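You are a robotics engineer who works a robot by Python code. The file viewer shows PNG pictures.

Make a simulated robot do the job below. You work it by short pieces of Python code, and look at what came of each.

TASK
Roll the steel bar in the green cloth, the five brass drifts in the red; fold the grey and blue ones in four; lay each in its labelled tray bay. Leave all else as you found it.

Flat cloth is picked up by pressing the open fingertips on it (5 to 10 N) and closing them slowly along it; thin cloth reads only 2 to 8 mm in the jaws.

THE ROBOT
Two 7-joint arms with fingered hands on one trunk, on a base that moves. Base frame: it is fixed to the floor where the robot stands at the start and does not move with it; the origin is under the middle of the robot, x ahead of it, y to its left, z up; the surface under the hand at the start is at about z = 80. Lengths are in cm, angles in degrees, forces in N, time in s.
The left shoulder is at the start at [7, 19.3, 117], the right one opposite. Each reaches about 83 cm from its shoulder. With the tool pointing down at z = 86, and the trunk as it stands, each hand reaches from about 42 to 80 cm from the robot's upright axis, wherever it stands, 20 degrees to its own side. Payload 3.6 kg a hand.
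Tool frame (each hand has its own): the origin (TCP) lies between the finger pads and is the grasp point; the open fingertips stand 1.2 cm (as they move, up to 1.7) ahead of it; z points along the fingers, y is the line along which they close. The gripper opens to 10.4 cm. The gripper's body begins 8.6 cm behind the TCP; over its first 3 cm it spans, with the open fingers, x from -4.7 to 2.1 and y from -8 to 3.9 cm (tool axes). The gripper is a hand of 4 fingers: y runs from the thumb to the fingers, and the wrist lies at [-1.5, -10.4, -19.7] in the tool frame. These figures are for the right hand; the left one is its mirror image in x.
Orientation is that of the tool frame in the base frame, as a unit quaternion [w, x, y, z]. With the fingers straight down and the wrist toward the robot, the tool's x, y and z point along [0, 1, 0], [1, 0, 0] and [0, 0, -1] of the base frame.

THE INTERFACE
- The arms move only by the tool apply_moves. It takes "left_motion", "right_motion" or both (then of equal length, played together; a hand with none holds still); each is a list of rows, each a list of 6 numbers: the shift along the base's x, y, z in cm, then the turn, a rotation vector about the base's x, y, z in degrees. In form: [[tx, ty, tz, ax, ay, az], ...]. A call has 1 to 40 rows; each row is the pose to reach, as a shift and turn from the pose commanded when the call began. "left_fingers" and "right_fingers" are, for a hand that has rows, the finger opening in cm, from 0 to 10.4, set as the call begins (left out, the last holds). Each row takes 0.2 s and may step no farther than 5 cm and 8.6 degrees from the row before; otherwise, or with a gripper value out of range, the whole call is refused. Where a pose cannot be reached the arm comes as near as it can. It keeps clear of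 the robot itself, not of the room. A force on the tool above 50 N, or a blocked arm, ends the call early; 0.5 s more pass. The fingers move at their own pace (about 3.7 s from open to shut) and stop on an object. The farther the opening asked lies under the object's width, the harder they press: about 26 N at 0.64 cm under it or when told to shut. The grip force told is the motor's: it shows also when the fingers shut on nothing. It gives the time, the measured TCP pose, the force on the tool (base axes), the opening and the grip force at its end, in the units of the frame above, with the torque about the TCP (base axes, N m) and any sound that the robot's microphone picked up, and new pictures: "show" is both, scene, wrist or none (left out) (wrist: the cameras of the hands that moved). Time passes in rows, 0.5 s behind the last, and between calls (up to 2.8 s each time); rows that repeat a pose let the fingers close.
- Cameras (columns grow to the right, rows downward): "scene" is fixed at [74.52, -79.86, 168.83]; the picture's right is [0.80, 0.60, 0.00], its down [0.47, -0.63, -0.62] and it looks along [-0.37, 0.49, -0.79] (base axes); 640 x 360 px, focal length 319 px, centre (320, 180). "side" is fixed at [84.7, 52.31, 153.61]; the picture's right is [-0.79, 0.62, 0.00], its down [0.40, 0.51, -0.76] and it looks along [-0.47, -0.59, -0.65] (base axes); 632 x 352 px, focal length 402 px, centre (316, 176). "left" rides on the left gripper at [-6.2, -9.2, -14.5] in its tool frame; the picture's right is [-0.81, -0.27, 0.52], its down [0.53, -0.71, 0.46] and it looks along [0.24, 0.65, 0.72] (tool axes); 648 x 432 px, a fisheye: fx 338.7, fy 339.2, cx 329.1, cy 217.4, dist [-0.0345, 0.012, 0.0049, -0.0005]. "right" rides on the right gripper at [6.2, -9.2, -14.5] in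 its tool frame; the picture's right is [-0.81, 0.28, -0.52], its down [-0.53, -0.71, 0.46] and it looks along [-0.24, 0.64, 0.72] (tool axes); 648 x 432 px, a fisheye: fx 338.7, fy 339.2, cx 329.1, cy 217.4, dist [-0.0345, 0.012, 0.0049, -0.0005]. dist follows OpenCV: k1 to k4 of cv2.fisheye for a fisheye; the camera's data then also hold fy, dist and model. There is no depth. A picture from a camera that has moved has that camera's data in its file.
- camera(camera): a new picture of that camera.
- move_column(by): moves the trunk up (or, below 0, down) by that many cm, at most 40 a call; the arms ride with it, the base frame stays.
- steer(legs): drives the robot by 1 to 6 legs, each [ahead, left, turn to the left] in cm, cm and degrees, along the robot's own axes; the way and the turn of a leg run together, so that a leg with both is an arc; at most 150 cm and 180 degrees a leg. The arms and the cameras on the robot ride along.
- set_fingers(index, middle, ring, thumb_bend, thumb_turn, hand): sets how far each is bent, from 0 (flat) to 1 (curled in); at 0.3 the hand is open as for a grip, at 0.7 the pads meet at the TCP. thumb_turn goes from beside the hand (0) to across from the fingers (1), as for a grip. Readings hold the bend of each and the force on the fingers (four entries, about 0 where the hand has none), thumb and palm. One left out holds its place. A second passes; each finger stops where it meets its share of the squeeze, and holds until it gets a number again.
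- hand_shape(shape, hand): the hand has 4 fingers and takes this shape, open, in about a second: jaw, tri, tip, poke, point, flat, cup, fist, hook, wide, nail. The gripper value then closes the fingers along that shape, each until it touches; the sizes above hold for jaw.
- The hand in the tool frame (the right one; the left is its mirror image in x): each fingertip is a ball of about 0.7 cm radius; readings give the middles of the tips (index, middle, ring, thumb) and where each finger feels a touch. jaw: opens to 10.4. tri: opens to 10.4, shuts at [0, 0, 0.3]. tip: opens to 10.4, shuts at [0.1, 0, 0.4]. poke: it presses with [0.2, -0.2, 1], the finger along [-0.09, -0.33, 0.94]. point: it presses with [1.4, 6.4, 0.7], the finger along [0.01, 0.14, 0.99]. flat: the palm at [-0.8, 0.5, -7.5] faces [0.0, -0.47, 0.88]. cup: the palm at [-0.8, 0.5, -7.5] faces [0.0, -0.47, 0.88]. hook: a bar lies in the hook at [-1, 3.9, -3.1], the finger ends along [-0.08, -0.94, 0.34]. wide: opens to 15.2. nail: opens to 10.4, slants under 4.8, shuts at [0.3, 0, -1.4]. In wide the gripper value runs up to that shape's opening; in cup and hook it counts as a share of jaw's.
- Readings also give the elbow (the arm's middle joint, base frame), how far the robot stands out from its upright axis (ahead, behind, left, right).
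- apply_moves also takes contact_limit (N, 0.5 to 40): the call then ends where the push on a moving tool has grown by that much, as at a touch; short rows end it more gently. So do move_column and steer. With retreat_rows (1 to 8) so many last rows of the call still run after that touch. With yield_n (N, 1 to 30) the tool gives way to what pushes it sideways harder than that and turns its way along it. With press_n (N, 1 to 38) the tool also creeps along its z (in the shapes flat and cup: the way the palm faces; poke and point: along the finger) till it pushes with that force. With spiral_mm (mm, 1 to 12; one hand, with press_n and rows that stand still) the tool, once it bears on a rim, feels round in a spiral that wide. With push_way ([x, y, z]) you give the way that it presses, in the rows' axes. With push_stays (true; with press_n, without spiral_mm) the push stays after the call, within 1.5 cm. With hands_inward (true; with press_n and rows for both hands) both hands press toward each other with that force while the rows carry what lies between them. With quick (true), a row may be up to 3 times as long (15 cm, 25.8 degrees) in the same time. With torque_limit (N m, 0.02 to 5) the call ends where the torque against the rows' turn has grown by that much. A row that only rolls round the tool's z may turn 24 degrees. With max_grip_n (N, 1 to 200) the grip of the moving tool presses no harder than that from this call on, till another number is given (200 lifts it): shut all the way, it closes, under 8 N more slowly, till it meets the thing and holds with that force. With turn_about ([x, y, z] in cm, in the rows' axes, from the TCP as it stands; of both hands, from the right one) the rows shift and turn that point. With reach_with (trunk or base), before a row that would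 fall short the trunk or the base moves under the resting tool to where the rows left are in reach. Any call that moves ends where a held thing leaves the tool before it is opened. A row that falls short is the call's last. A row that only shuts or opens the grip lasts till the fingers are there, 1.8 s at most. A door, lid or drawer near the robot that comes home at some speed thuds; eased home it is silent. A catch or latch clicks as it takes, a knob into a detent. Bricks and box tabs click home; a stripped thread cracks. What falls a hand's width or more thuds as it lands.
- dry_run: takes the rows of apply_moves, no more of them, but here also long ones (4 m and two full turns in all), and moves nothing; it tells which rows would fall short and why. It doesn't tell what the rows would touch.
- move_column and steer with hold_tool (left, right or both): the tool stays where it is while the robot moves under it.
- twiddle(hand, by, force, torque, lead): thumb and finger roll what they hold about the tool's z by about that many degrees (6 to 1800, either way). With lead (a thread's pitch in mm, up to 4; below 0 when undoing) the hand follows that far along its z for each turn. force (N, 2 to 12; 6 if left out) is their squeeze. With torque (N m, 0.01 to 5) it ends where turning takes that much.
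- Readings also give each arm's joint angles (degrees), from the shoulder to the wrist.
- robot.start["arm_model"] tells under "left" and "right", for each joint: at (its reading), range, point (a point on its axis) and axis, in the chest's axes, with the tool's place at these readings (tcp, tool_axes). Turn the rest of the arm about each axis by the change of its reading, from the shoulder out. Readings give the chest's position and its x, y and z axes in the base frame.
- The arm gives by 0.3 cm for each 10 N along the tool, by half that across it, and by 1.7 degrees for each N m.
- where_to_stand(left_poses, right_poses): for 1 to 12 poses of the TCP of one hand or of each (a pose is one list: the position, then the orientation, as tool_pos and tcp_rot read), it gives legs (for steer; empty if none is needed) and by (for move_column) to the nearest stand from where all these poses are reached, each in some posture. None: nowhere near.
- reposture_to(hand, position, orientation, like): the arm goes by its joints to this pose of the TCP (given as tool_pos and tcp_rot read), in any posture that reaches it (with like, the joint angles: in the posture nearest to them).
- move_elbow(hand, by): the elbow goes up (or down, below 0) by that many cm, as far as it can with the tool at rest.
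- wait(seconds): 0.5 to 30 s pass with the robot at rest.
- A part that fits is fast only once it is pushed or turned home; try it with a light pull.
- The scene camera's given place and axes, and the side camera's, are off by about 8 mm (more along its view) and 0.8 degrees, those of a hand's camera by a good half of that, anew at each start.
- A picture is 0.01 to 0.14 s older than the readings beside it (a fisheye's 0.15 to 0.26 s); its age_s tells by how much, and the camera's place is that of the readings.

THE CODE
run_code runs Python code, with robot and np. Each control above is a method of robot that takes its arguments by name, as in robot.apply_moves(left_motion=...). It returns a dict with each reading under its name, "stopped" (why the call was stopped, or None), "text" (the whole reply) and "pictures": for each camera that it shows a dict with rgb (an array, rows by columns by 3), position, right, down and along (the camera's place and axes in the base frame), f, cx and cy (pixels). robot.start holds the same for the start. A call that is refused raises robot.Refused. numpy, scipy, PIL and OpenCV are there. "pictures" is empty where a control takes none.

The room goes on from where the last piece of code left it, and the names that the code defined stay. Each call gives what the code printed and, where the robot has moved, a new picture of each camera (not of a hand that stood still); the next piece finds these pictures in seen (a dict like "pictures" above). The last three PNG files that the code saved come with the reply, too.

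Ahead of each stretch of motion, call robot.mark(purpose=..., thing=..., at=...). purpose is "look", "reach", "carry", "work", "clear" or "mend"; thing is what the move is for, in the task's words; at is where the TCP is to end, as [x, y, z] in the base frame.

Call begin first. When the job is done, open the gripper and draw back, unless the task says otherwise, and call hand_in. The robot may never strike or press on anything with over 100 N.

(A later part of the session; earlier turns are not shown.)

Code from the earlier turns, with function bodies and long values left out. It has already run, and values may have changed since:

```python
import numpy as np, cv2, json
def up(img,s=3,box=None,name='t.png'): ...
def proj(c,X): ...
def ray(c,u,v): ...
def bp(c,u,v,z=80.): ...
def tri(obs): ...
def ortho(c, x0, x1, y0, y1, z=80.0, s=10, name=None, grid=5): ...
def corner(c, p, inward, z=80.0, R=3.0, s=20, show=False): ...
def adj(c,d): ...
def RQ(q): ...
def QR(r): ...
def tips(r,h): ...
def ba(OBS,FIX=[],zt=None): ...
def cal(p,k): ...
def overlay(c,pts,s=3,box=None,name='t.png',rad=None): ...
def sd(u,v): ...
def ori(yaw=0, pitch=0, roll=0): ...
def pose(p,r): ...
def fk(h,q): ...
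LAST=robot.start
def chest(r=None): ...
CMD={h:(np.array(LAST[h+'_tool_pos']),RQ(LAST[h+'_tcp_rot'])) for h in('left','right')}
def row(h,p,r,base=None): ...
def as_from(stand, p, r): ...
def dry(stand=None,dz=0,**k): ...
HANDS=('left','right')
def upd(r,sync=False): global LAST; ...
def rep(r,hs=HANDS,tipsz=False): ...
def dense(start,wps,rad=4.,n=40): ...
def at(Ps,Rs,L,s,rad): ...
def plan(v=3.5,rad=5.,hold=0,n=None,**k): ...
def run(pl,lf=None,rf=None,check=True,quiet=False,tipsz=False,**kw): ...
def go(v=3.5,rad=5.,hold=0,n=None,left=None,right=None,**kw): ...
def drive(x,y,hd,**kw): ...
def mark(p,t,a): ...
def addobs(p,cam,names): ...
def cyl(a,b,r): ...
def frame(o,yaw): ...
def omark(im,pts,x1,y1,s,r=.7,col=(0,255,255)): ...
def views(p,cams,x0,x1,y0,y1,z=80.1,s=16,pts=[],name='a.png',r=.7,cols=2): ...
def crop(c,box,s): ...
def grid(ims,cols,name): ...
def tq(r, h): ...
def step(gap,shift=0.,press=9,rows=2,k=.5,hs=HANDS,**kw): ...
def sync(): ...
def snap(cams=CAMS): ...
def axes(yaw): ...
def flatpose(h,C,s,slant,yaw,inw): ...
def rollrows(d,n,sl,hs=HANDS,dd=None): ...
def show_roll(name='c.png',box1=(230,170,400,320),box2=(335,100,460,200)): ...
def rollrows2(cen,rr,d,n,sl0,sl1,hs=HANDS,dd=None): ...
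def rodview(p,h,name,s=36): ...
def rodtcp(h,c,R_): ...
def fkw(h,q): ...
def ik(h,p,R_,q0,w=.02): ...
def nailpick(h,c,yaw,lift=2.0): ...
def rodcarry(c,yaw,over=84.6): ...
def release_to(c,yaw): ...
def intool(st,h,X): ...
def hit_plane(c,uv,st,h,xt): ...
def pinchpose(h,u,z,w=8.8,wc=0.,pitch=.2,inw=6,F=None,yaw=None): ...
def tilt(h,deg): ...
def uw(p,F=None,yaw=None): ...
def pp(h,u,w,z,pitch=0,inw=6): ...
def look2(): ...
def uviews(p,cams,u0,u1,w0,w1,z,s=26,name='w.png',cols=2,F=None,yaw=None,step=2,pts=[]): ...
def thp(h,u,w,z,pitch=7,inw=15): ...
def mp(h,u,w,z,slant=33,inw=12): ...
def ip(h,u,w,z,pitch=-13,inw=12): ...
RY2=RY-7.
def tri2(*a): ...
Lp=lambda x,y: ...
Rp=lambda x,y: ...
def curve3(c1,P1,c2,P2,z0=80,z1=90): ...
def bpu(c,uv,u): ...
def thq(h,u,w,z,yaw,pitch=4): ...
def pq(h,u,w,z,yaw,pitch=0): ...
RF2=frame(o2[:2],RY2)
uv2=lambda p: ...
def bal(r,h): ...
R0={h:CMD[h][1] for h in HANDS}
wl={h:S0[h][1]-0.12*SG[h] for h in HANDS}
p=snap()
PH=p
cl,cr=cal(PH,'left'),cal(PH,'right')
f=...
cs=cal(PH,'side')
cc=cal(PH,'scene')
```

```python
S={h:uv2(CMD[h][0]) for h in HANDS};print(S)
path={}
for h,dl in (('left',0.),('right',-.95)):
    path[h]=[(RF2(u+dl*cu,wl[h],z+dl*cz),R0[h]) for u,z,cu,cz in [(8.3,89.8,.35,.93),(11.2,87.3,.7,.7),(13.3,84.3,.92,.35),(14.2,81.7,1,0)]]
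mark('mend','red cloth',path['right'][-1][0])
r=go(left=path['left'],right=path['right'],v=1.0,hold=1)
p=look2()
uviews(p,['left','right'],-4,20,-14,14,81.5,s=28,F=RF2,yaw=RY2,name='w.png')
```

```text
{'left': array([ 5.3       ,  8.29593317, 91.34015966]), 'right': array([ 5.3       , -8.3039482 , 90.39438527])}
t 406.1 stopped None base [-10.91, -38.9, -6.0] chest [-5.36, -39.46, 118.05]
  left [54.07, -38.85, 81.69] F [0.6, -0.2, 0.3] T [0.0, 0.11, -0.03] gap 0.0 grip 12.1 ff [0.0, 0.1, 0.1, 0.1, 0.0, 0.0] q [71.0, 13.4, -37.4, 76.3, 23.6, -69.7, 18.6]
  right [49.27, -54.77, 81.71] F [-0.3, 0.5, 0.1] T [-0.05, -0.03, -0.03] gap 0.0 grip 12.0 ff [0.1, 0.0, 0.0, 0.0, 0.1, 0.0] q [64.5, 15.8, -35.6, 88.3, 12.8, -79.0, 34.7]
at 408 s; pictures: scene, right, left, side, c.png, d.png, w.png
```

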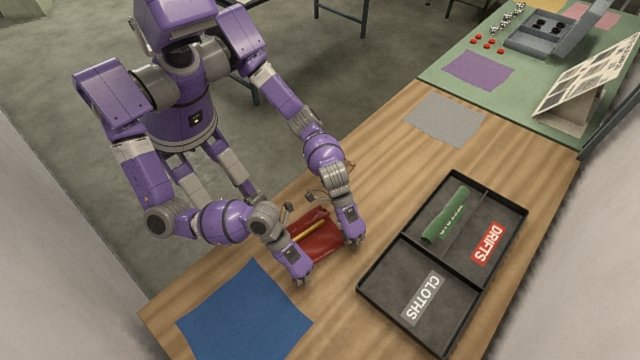

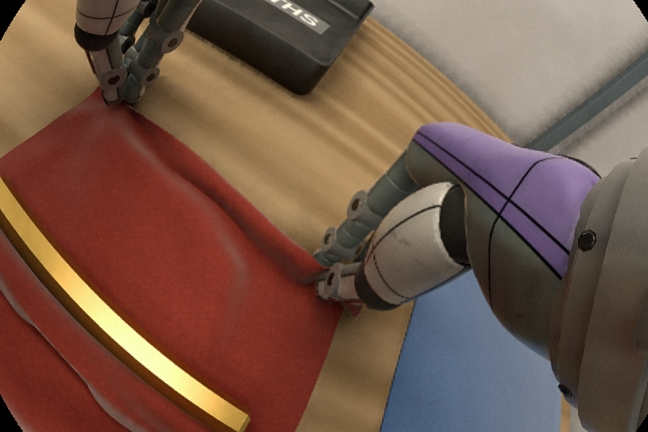

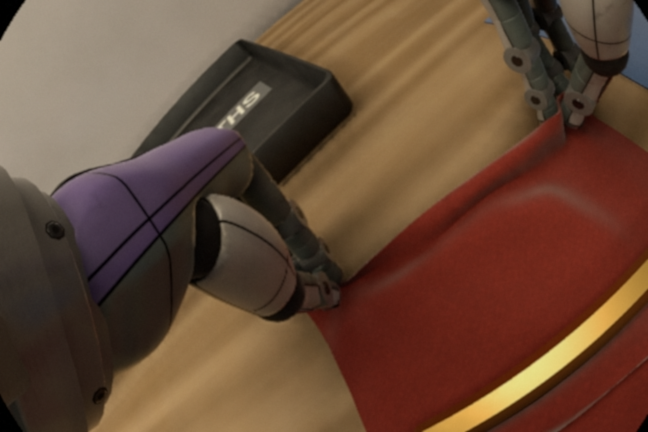

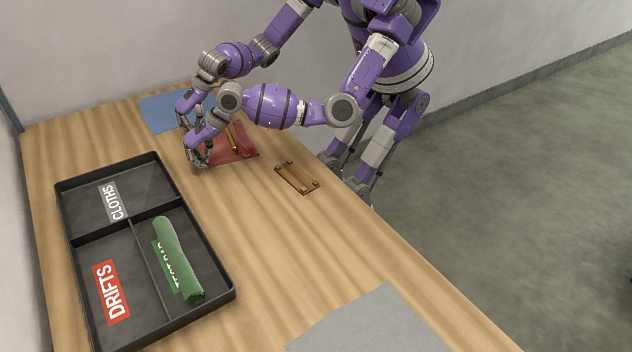

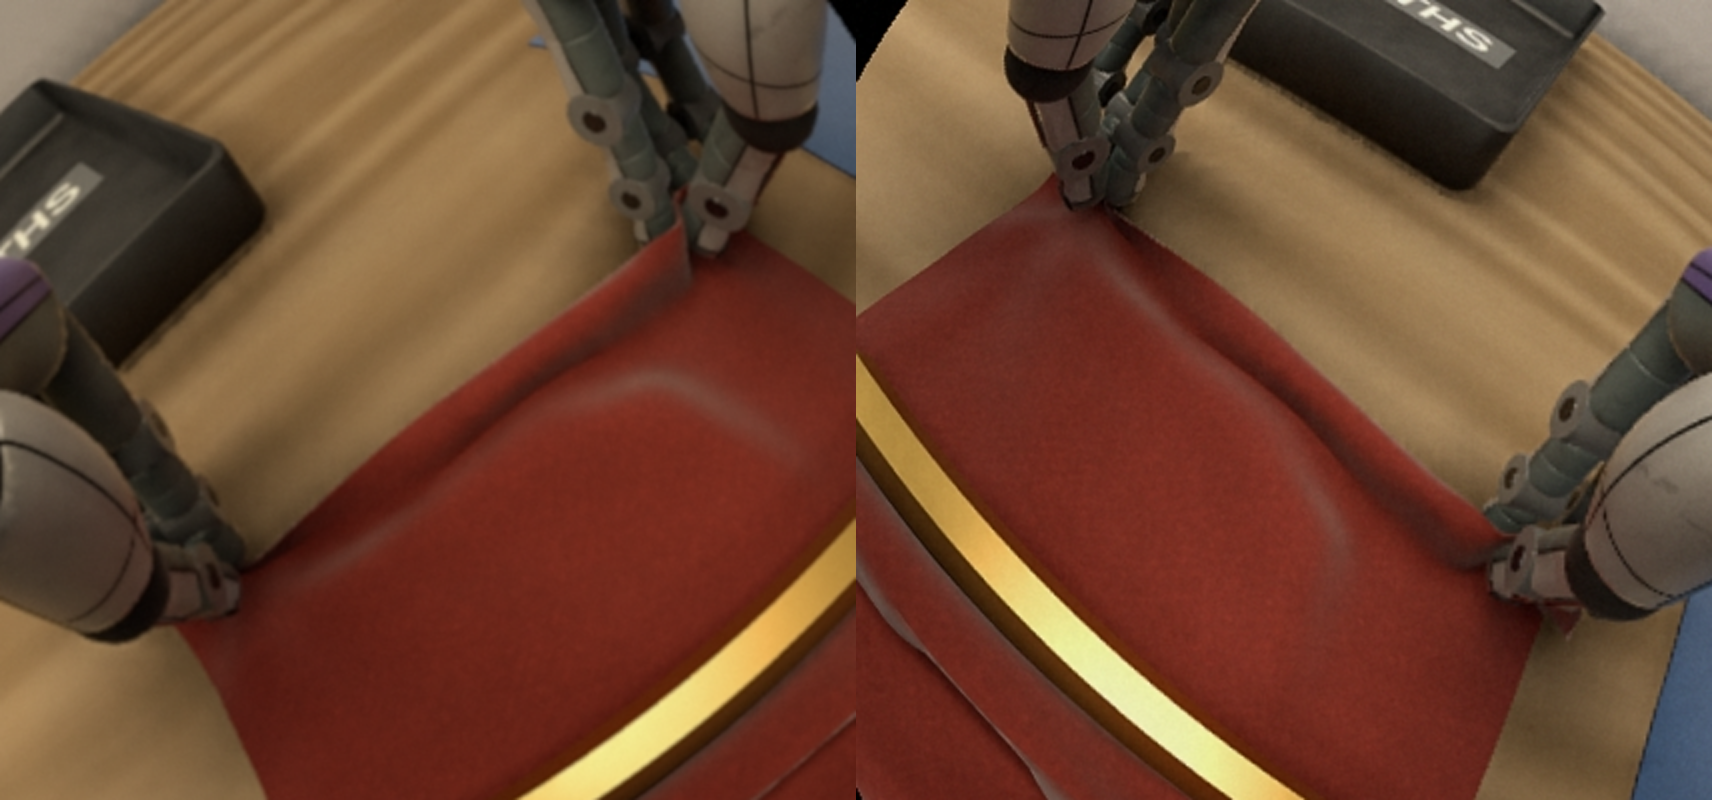

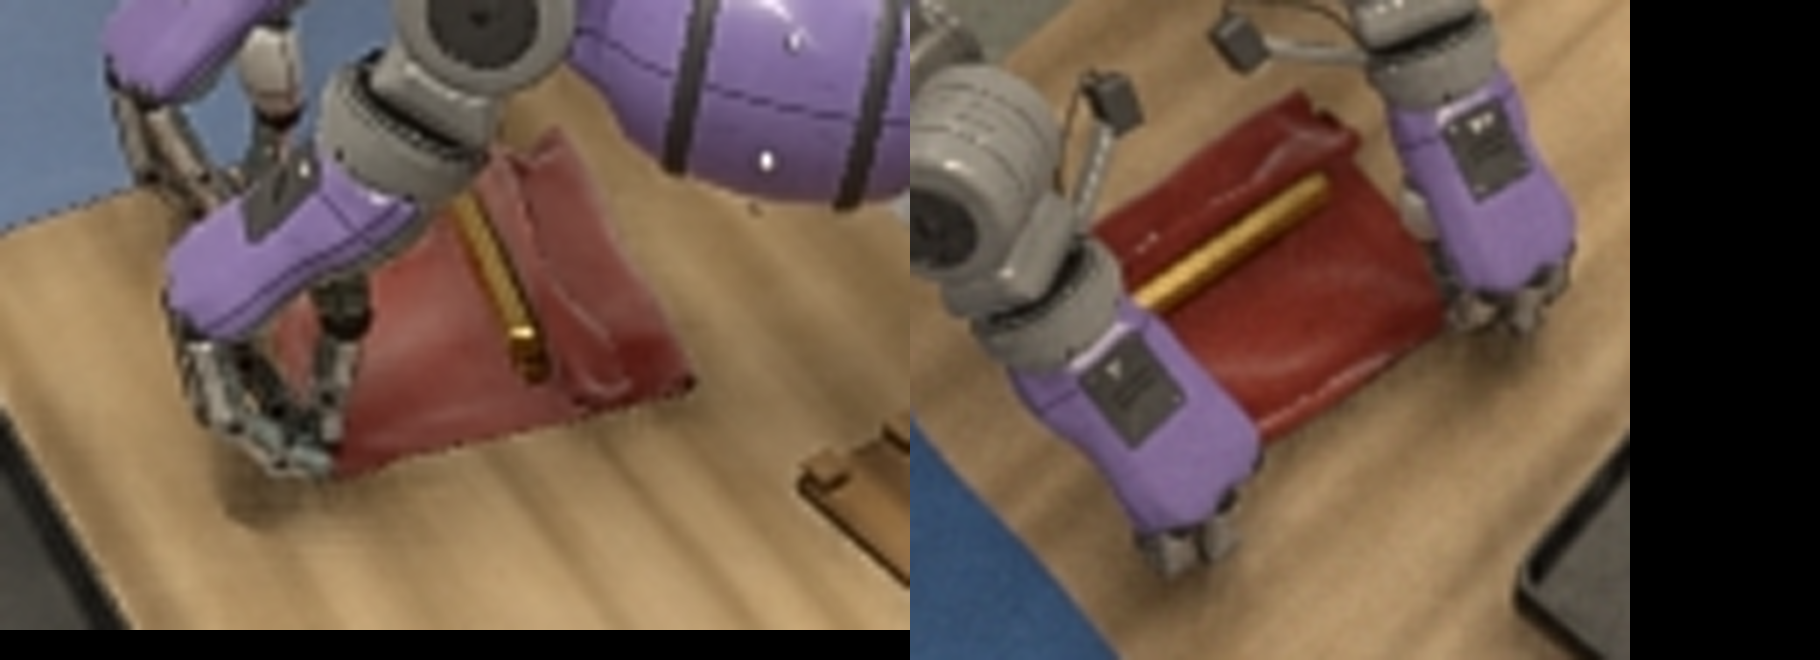

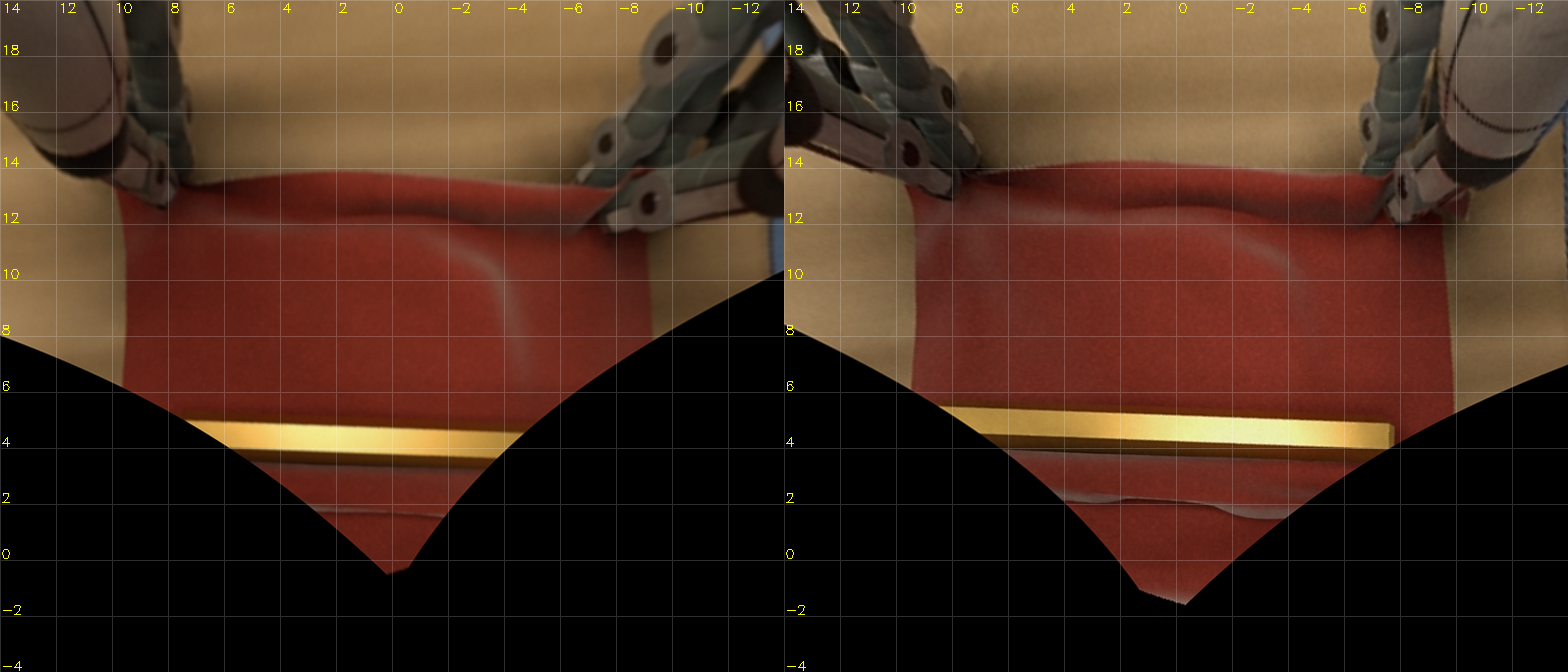

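```python
p=snap();PH=p
uviews(p,['side','scene'],-4,18,-14,14,81.6,s=30,F=RF2,yaw=RY2,name='w.png')
grid([crop(p['side'],(215,115,270,165),18),crop(p['scene'],(280,198,340,248),16)],2,'e.png')
```

```text
at 413 s; pictures: w.png, e.png
```

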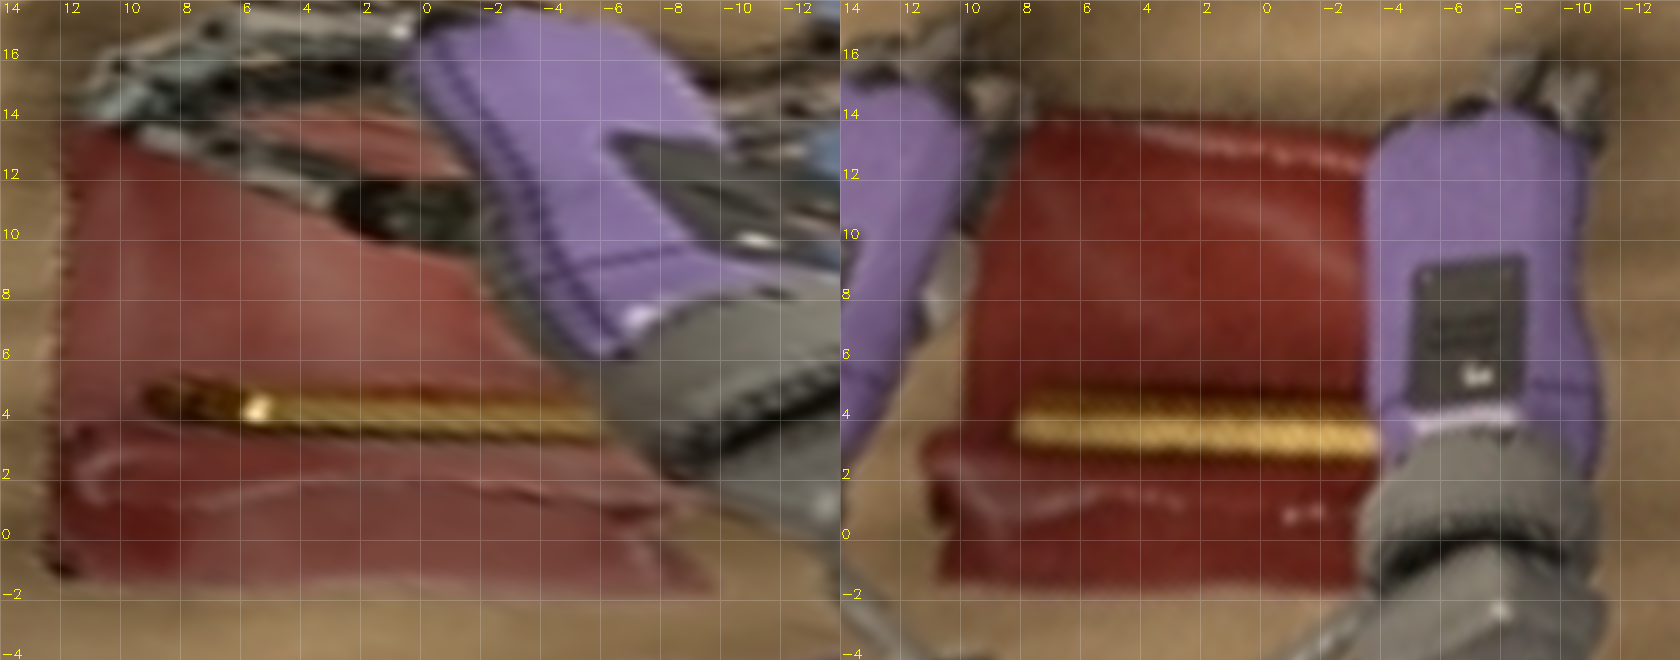

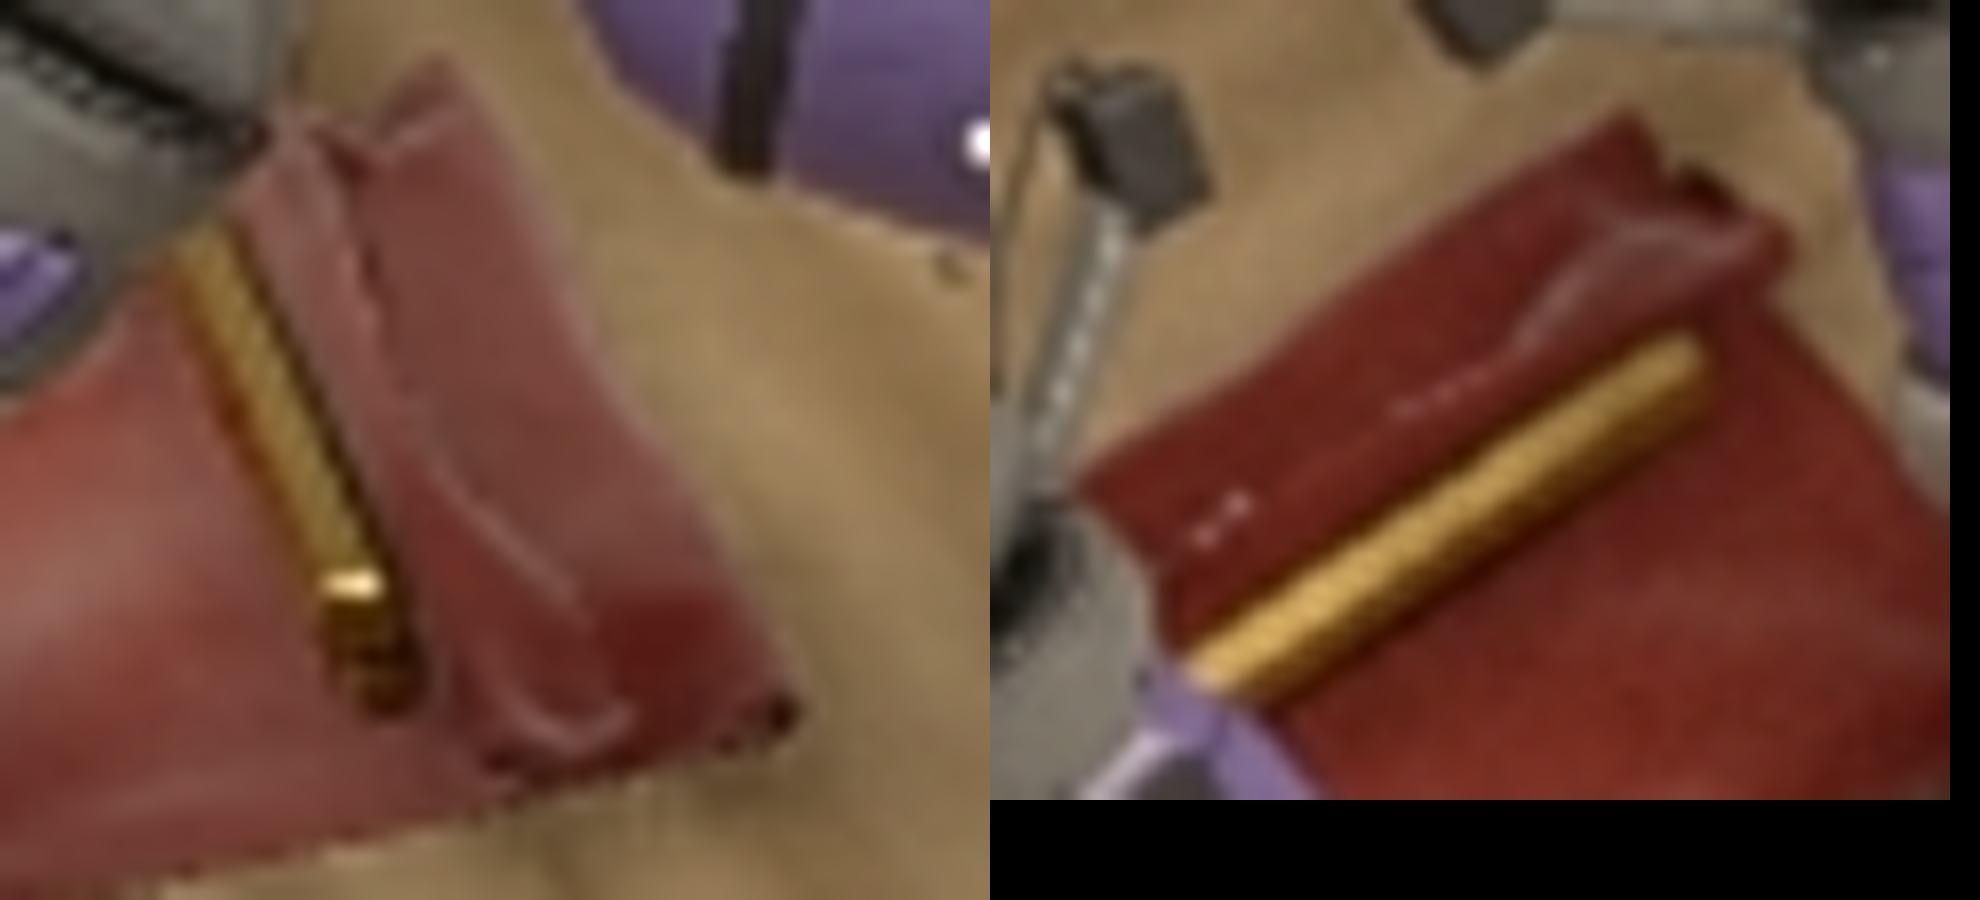

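```python
RY3=RY2-2.;RF3=frame(RF2(0,.25,0)[:2],RY3);uv3=lambda p:uw(p,RF3,RY3)
def fp(h,u,z,w=6.2,pitch=-4,inw=15): return pinchpose(h,u,z,w=w,pitch=pitch,inw=inw,F=RF3,yaw=RY3)
S={h:uv3(CMD[h][0]) for h in HANDS};print(S)
mark('mend','red cloth',fp('right',-3.2,83.6)[0])
path={h:[(CMD[h][0]+[0,0,.15],CMD[h][1])] for h in HANDS}
r=go(left=path['left'],right=path['right'],n=4,lf=4.5,rf=4.5,quiet=True)
path={h:[fp(h,S[h][0]-.3,84.3,8.2,0,8),fp(h,S[h][0]-3,86.,7.8,-1,10),fp(h,-1.,86.,6.2),fp(h,-3.2,84.8),fp(h,-3.3,83.6)] for h in HANDS}
r=go(left=path['left'],right=path['right'],v=2.2,rad=2,tipsz=True)
for h in HANDS: print(h,[uv3(t).round(2).tolist() for t in tips(r,h)])
p=look2()
uviews(p,['left','right'],-4,20,-14,14,81.7,s=28,F=RF3,yaw=RY3,name='w.png')
```

```text
{'left': array([13.91055073,  8.53660466, 81.7       ]), 'right': array([13.54045694, -8.08631903, 81.7       ])}
t 418.4 stopped None base [-10.91, -38.9, -6.0] chest [-5.35, -39.46, 118.03]
  left [36.9, -36.48, 83.54] F [0.7, 0.1, 0.2] T [0.0, 0.11, -0.03] gap 4.28 grip 0.1 ff [0.1, 0.0, 0.1, 0.1, 0.0, 0.0] q [54.2, 28.0, -38.3, 118.9, 28.0, -87.6, 24.7]
    tips [[-0.65, 2.86, 0.37], [1.13, 3.01, 0.41], [2.71, 3.02, -0.01], [-0.05, -3.11, 0.33]] world [[39.01, -38.47, 82.97], [40.04, -37.02, 82.92], [40.87, -35.67, 83.34], [34.18, -34.94, 83.43]]
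  right [33.53, -48.49, 83.56] F [-0.5, 0.3, 0.1] T [-0.05, -0.06, -0.03] gap 4.39 grip 0.0 ff [0.1, 0.0, 0.0, 0.0, 0.0, 0.1] q [51.0, 19.3, -41.6, 122.6, 9.6, -100.3, 42.0]
    tips [[0.68, 2.88, 0.38], [-1.02, 2.91, 0.43], [-2.82, 2.96, -0.05], [0.0, -3.12, 0.27]] world [[36.38, -47.84, 82.98], [36.39, -49.54, 82.93], [36.46, -51.34, 83.41], [30.4, -48.46, 83.51]]
left [[-0.73, 4.92, 82.97], [-0.12, 6.6, 82.92], [0.33, 8.11, 83.34], [-6.32, 7.04, 83.43]]
right [[-0.75, -4.81, 82.98], [-0.29, -6.44, 82.93], [0.26, -8.16, 83.41], [-6.35, -7.0, 83.51]]
at 418 s; pictures: scene, right, left, side, c.png, d.png, w.png
```

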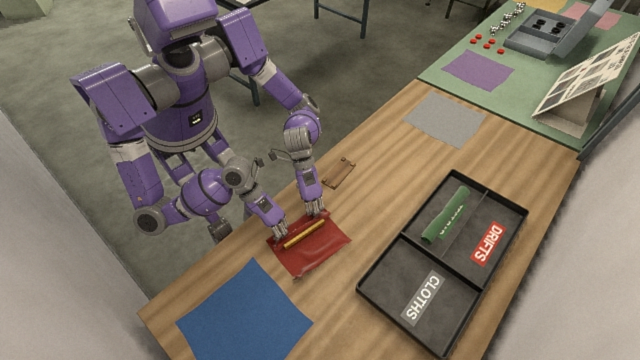

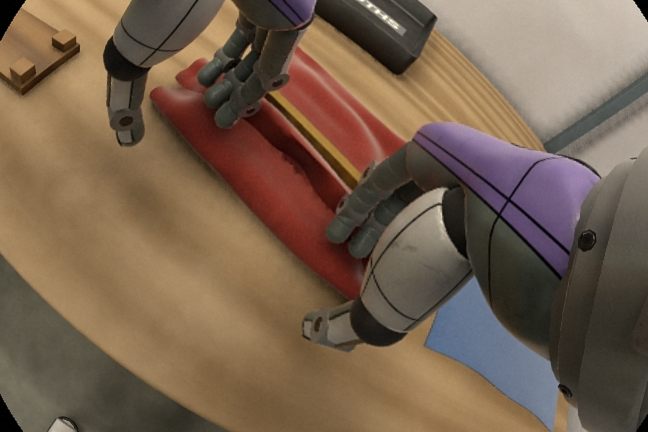

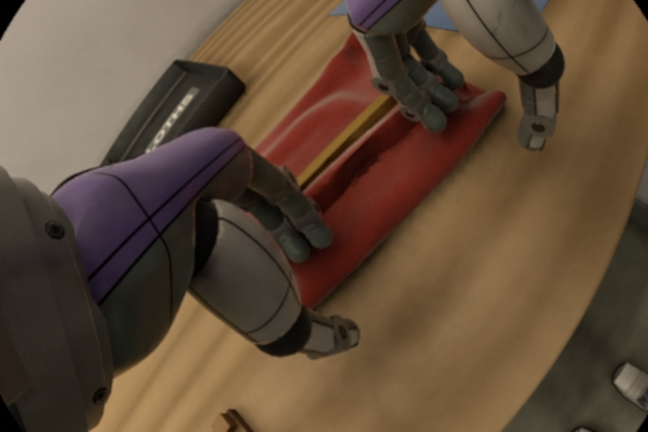

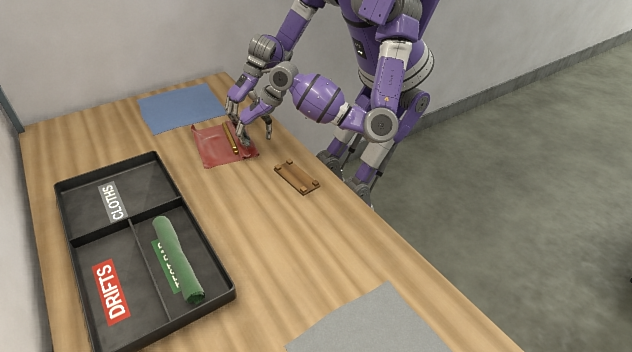

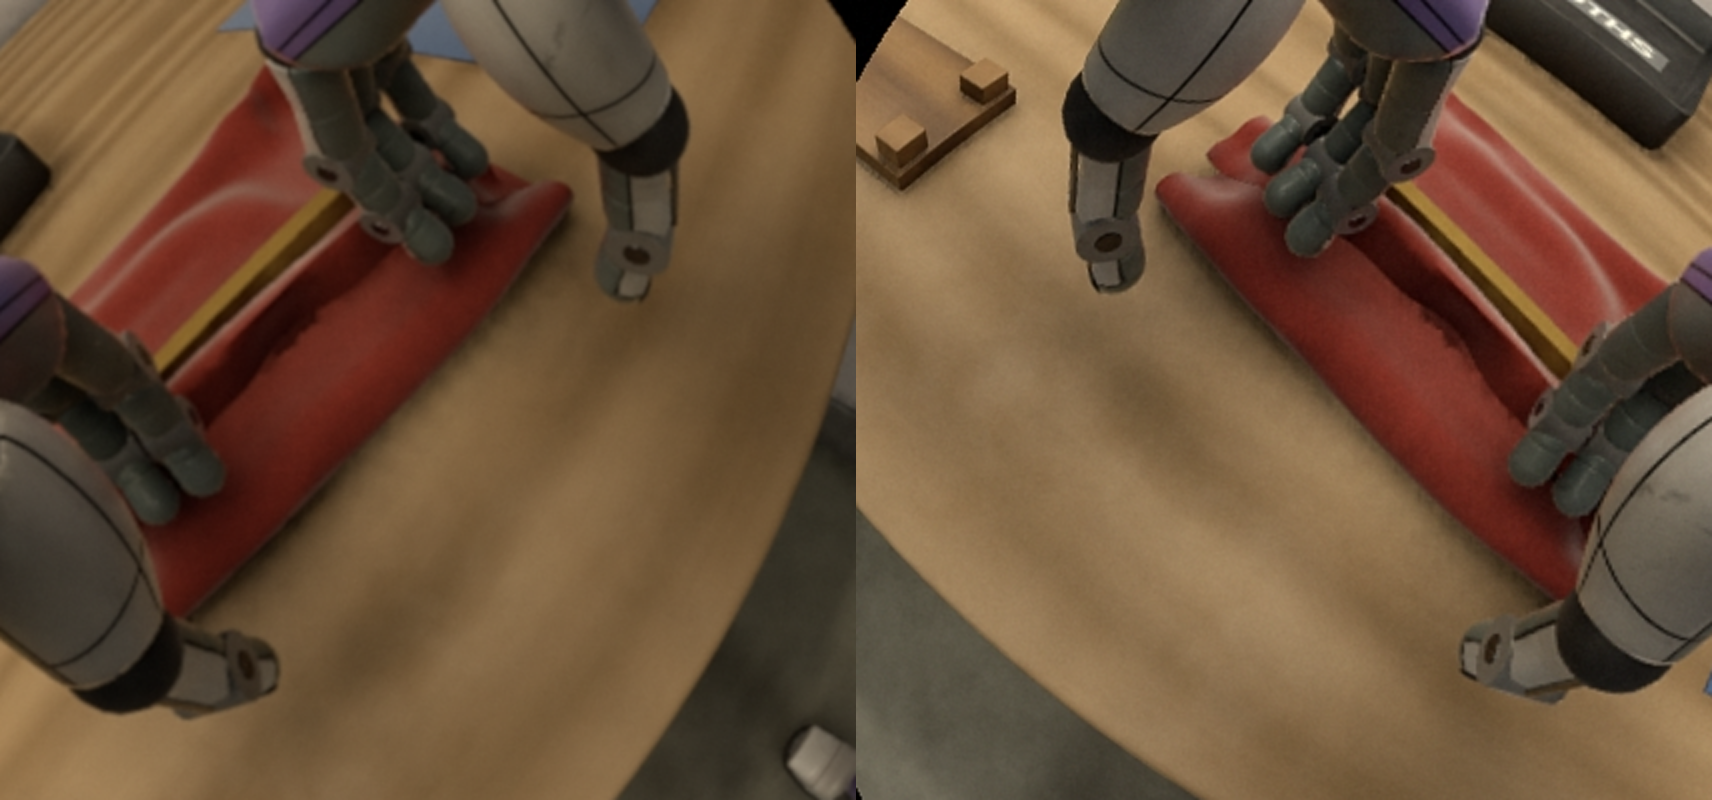

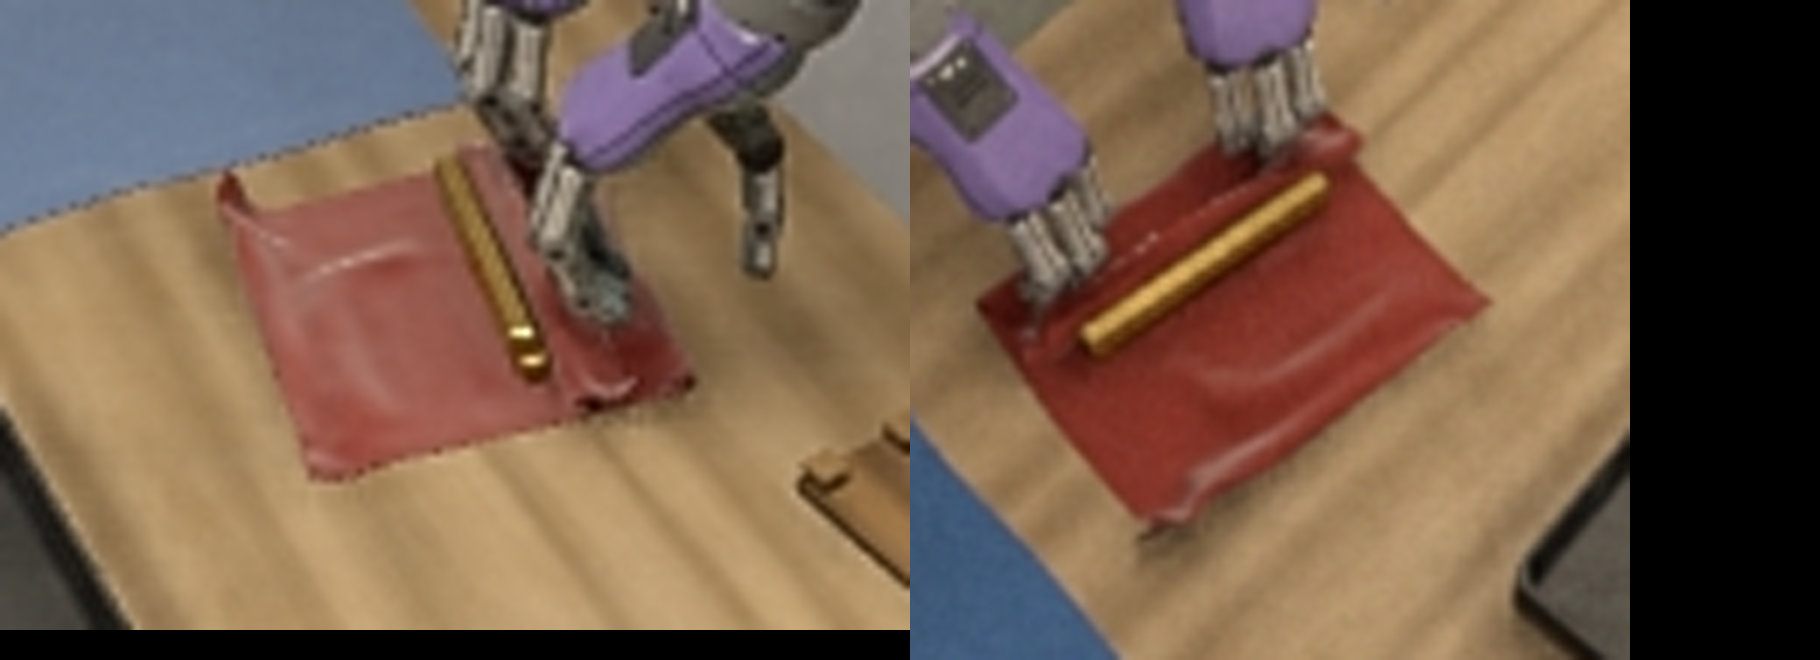

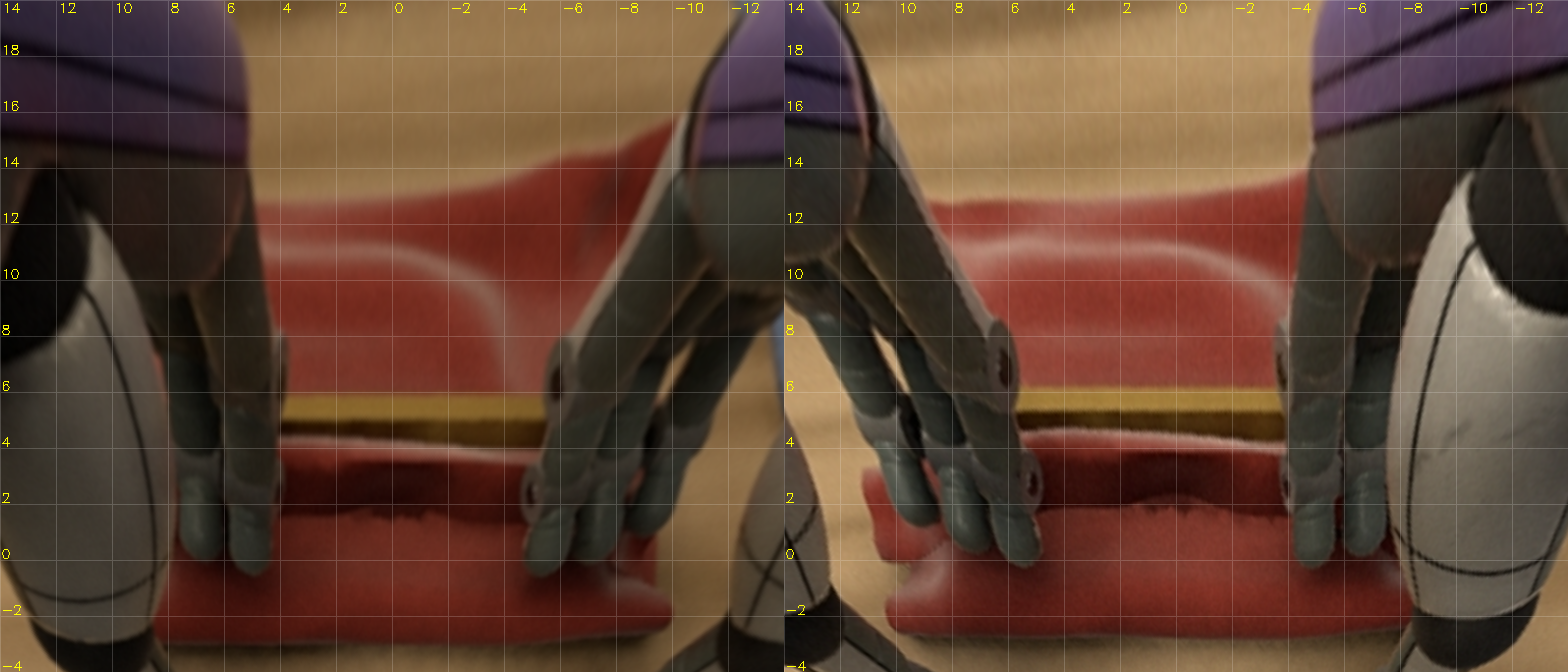

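```python
cl,cr=cal(p,'left'),cal(p,'right')
for k,(a,b) in {'L DIP':((316,206.5),(252,111)),'L PIP':((285,168),(278,83)),'R DIP':((408,114),(341,205)),'R PIP':((380,86),(371,168))}.items():
    X,e=tri2((cl,a),(cr,b));h='left' if k[0]=='L' else 'right'
    print(k,uv3(X).round(2),e,'tool',RQ(LAST[h+'_tcp_rot']).inv().apply(X-np.array(LAST[h+'_tool_pos'])).round(2))
# top drift: ends in side/scene
cs,cc=cal(p,'side'),cal(p,'scene')
for k,obs in {'D top left':[(cs,(160+520/7,100+332/7)),(cc,(255+(1322-910)/6,190+180/6))],'D top right':[(cs,(160+447/7,100+160/7)),(cc,(255+(1088-910)/6,190+333/6))]}.items():
    X,e=tri2(*obs);print(k,uv3(X).round(2),e)
uviews(p,['left','right','side','scene'],-4,9,-12,12,83.05,s=36,F=RF3,yaw=RY3,name='w.png',step=1)
```

```text
L DIP [-0.28  3.65 84.82] [np.float64(0.1), np.float64(0.1)] tool [-1.76  3.49 -1.53]
L PIP [4.000e-02 3.200e+00 8.769e+01] [np.float64(0.15), np.float64(0.15)] tool [-2.11  3.71 -4.42]
R DIP [-0.29 -3.66 84.71] [np.float64(0.01), np.float64(0.01)] tool [ 1.67  3.49 -1.4 ]
R PIP [ 0.27 -3.23 87.38] [np.float64(0.19), np.float64(0.19)] tool [ 1.92  3.96 -4.11]
D top left [ 4.43  7.33 82.91] [np.float64(0.02), np.float64(0.02)]
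D top right [ 4.17 -7.16 82.78] [np.float64(0.08), np.float64(0.08)]
at 418 s; pictures: w.png
```

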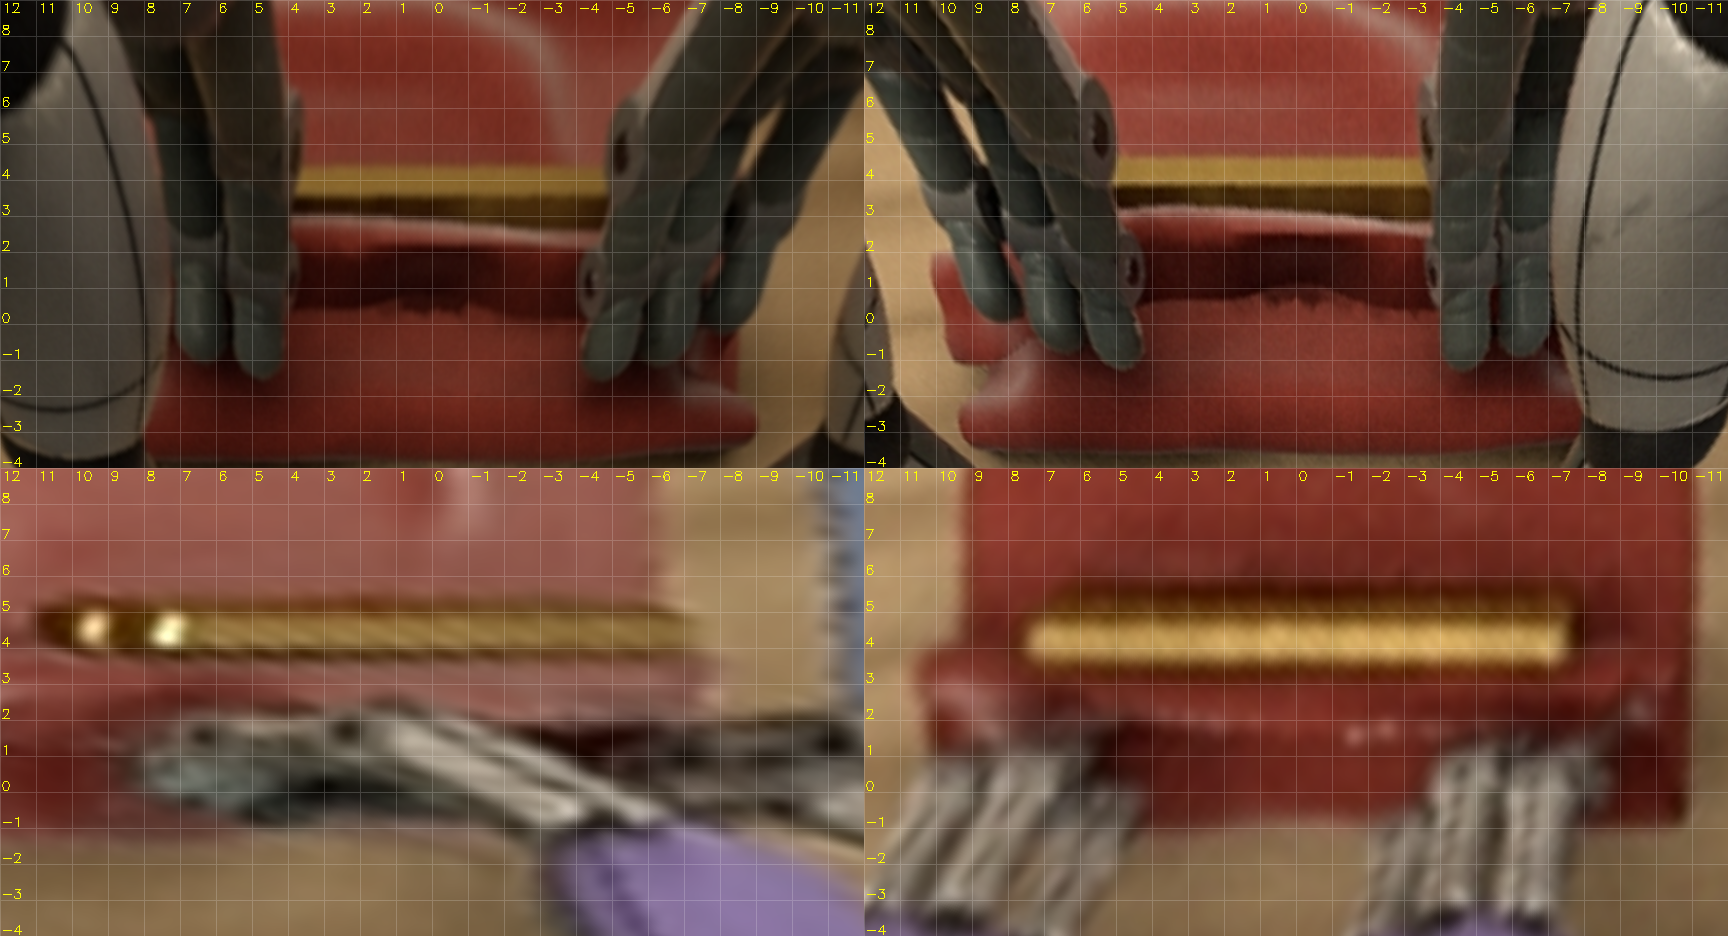

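```python
pts=[(0.5,82.58),(2.3,82.6),(2.85,83.45),(3.3,83.85),(3.9,84.0),(5.3,84.0),(7.2,83.9)]
path={h:[fp(h,u-3.1+(0.08 if h=='left' else 0),z+.66) for u,z in pts] for h in HANDS}
mark('mend','red cloth',path['right'][-1][0])
r=go(left=path['left'],right=path['right'],v=.35,rad=.3,hold=1)
for h in HANDS: print(h,[uv3(t).round(2).tolist() for t in tips(r,h)])
p=look2()
uviews(p,['left','right'],-4,16,-14,14,82.5,s=28,F=RF3,yaw=RY3,name='w.png')
```

```text
t 424.2 stopped None base [-10.91, -38.9, -6.0] chest [-5.35, -39.47, 118.02]
  left [44.08, -38.53, 84.52] F [0.4, 0.2, 0.1] T [-0.02, 0.06, -0.03] gap 4.5 grip 0.2 ff [0.0, 0.1, 0.1, 0.0, 0.1, 0.0] q [64.2, 21.4, -38.5, 102.1, 30.3, -84.4, 18.8]
  right [40.67, -50.49, 84.54] F [-0.3, 0.4, -0.1] T [-0.06, -0.05, -0.03] gap 4.39 grip 0.1 ff [0.1, 0.1, 0.0, 0.1, 0.1, 0.0] q [59.2, 17.1, -37.3, 108.7, 14.7, -94.9, 36.0]
left [[6.74, 4.86, 83.95], [7.34, 6.54, 83.9], [7.79, 8.06, 84.32], [1.3, 6.93, 84.34]]
right [[6.66, -4.83, 83.96], [7.13, -6.46, 83.91], [7.67, -8.18, 84.39], [1.06, -7.02, 84.49]]
at 424 s; pictures: scene, right, left, side, c.png, d.png, w.png
```

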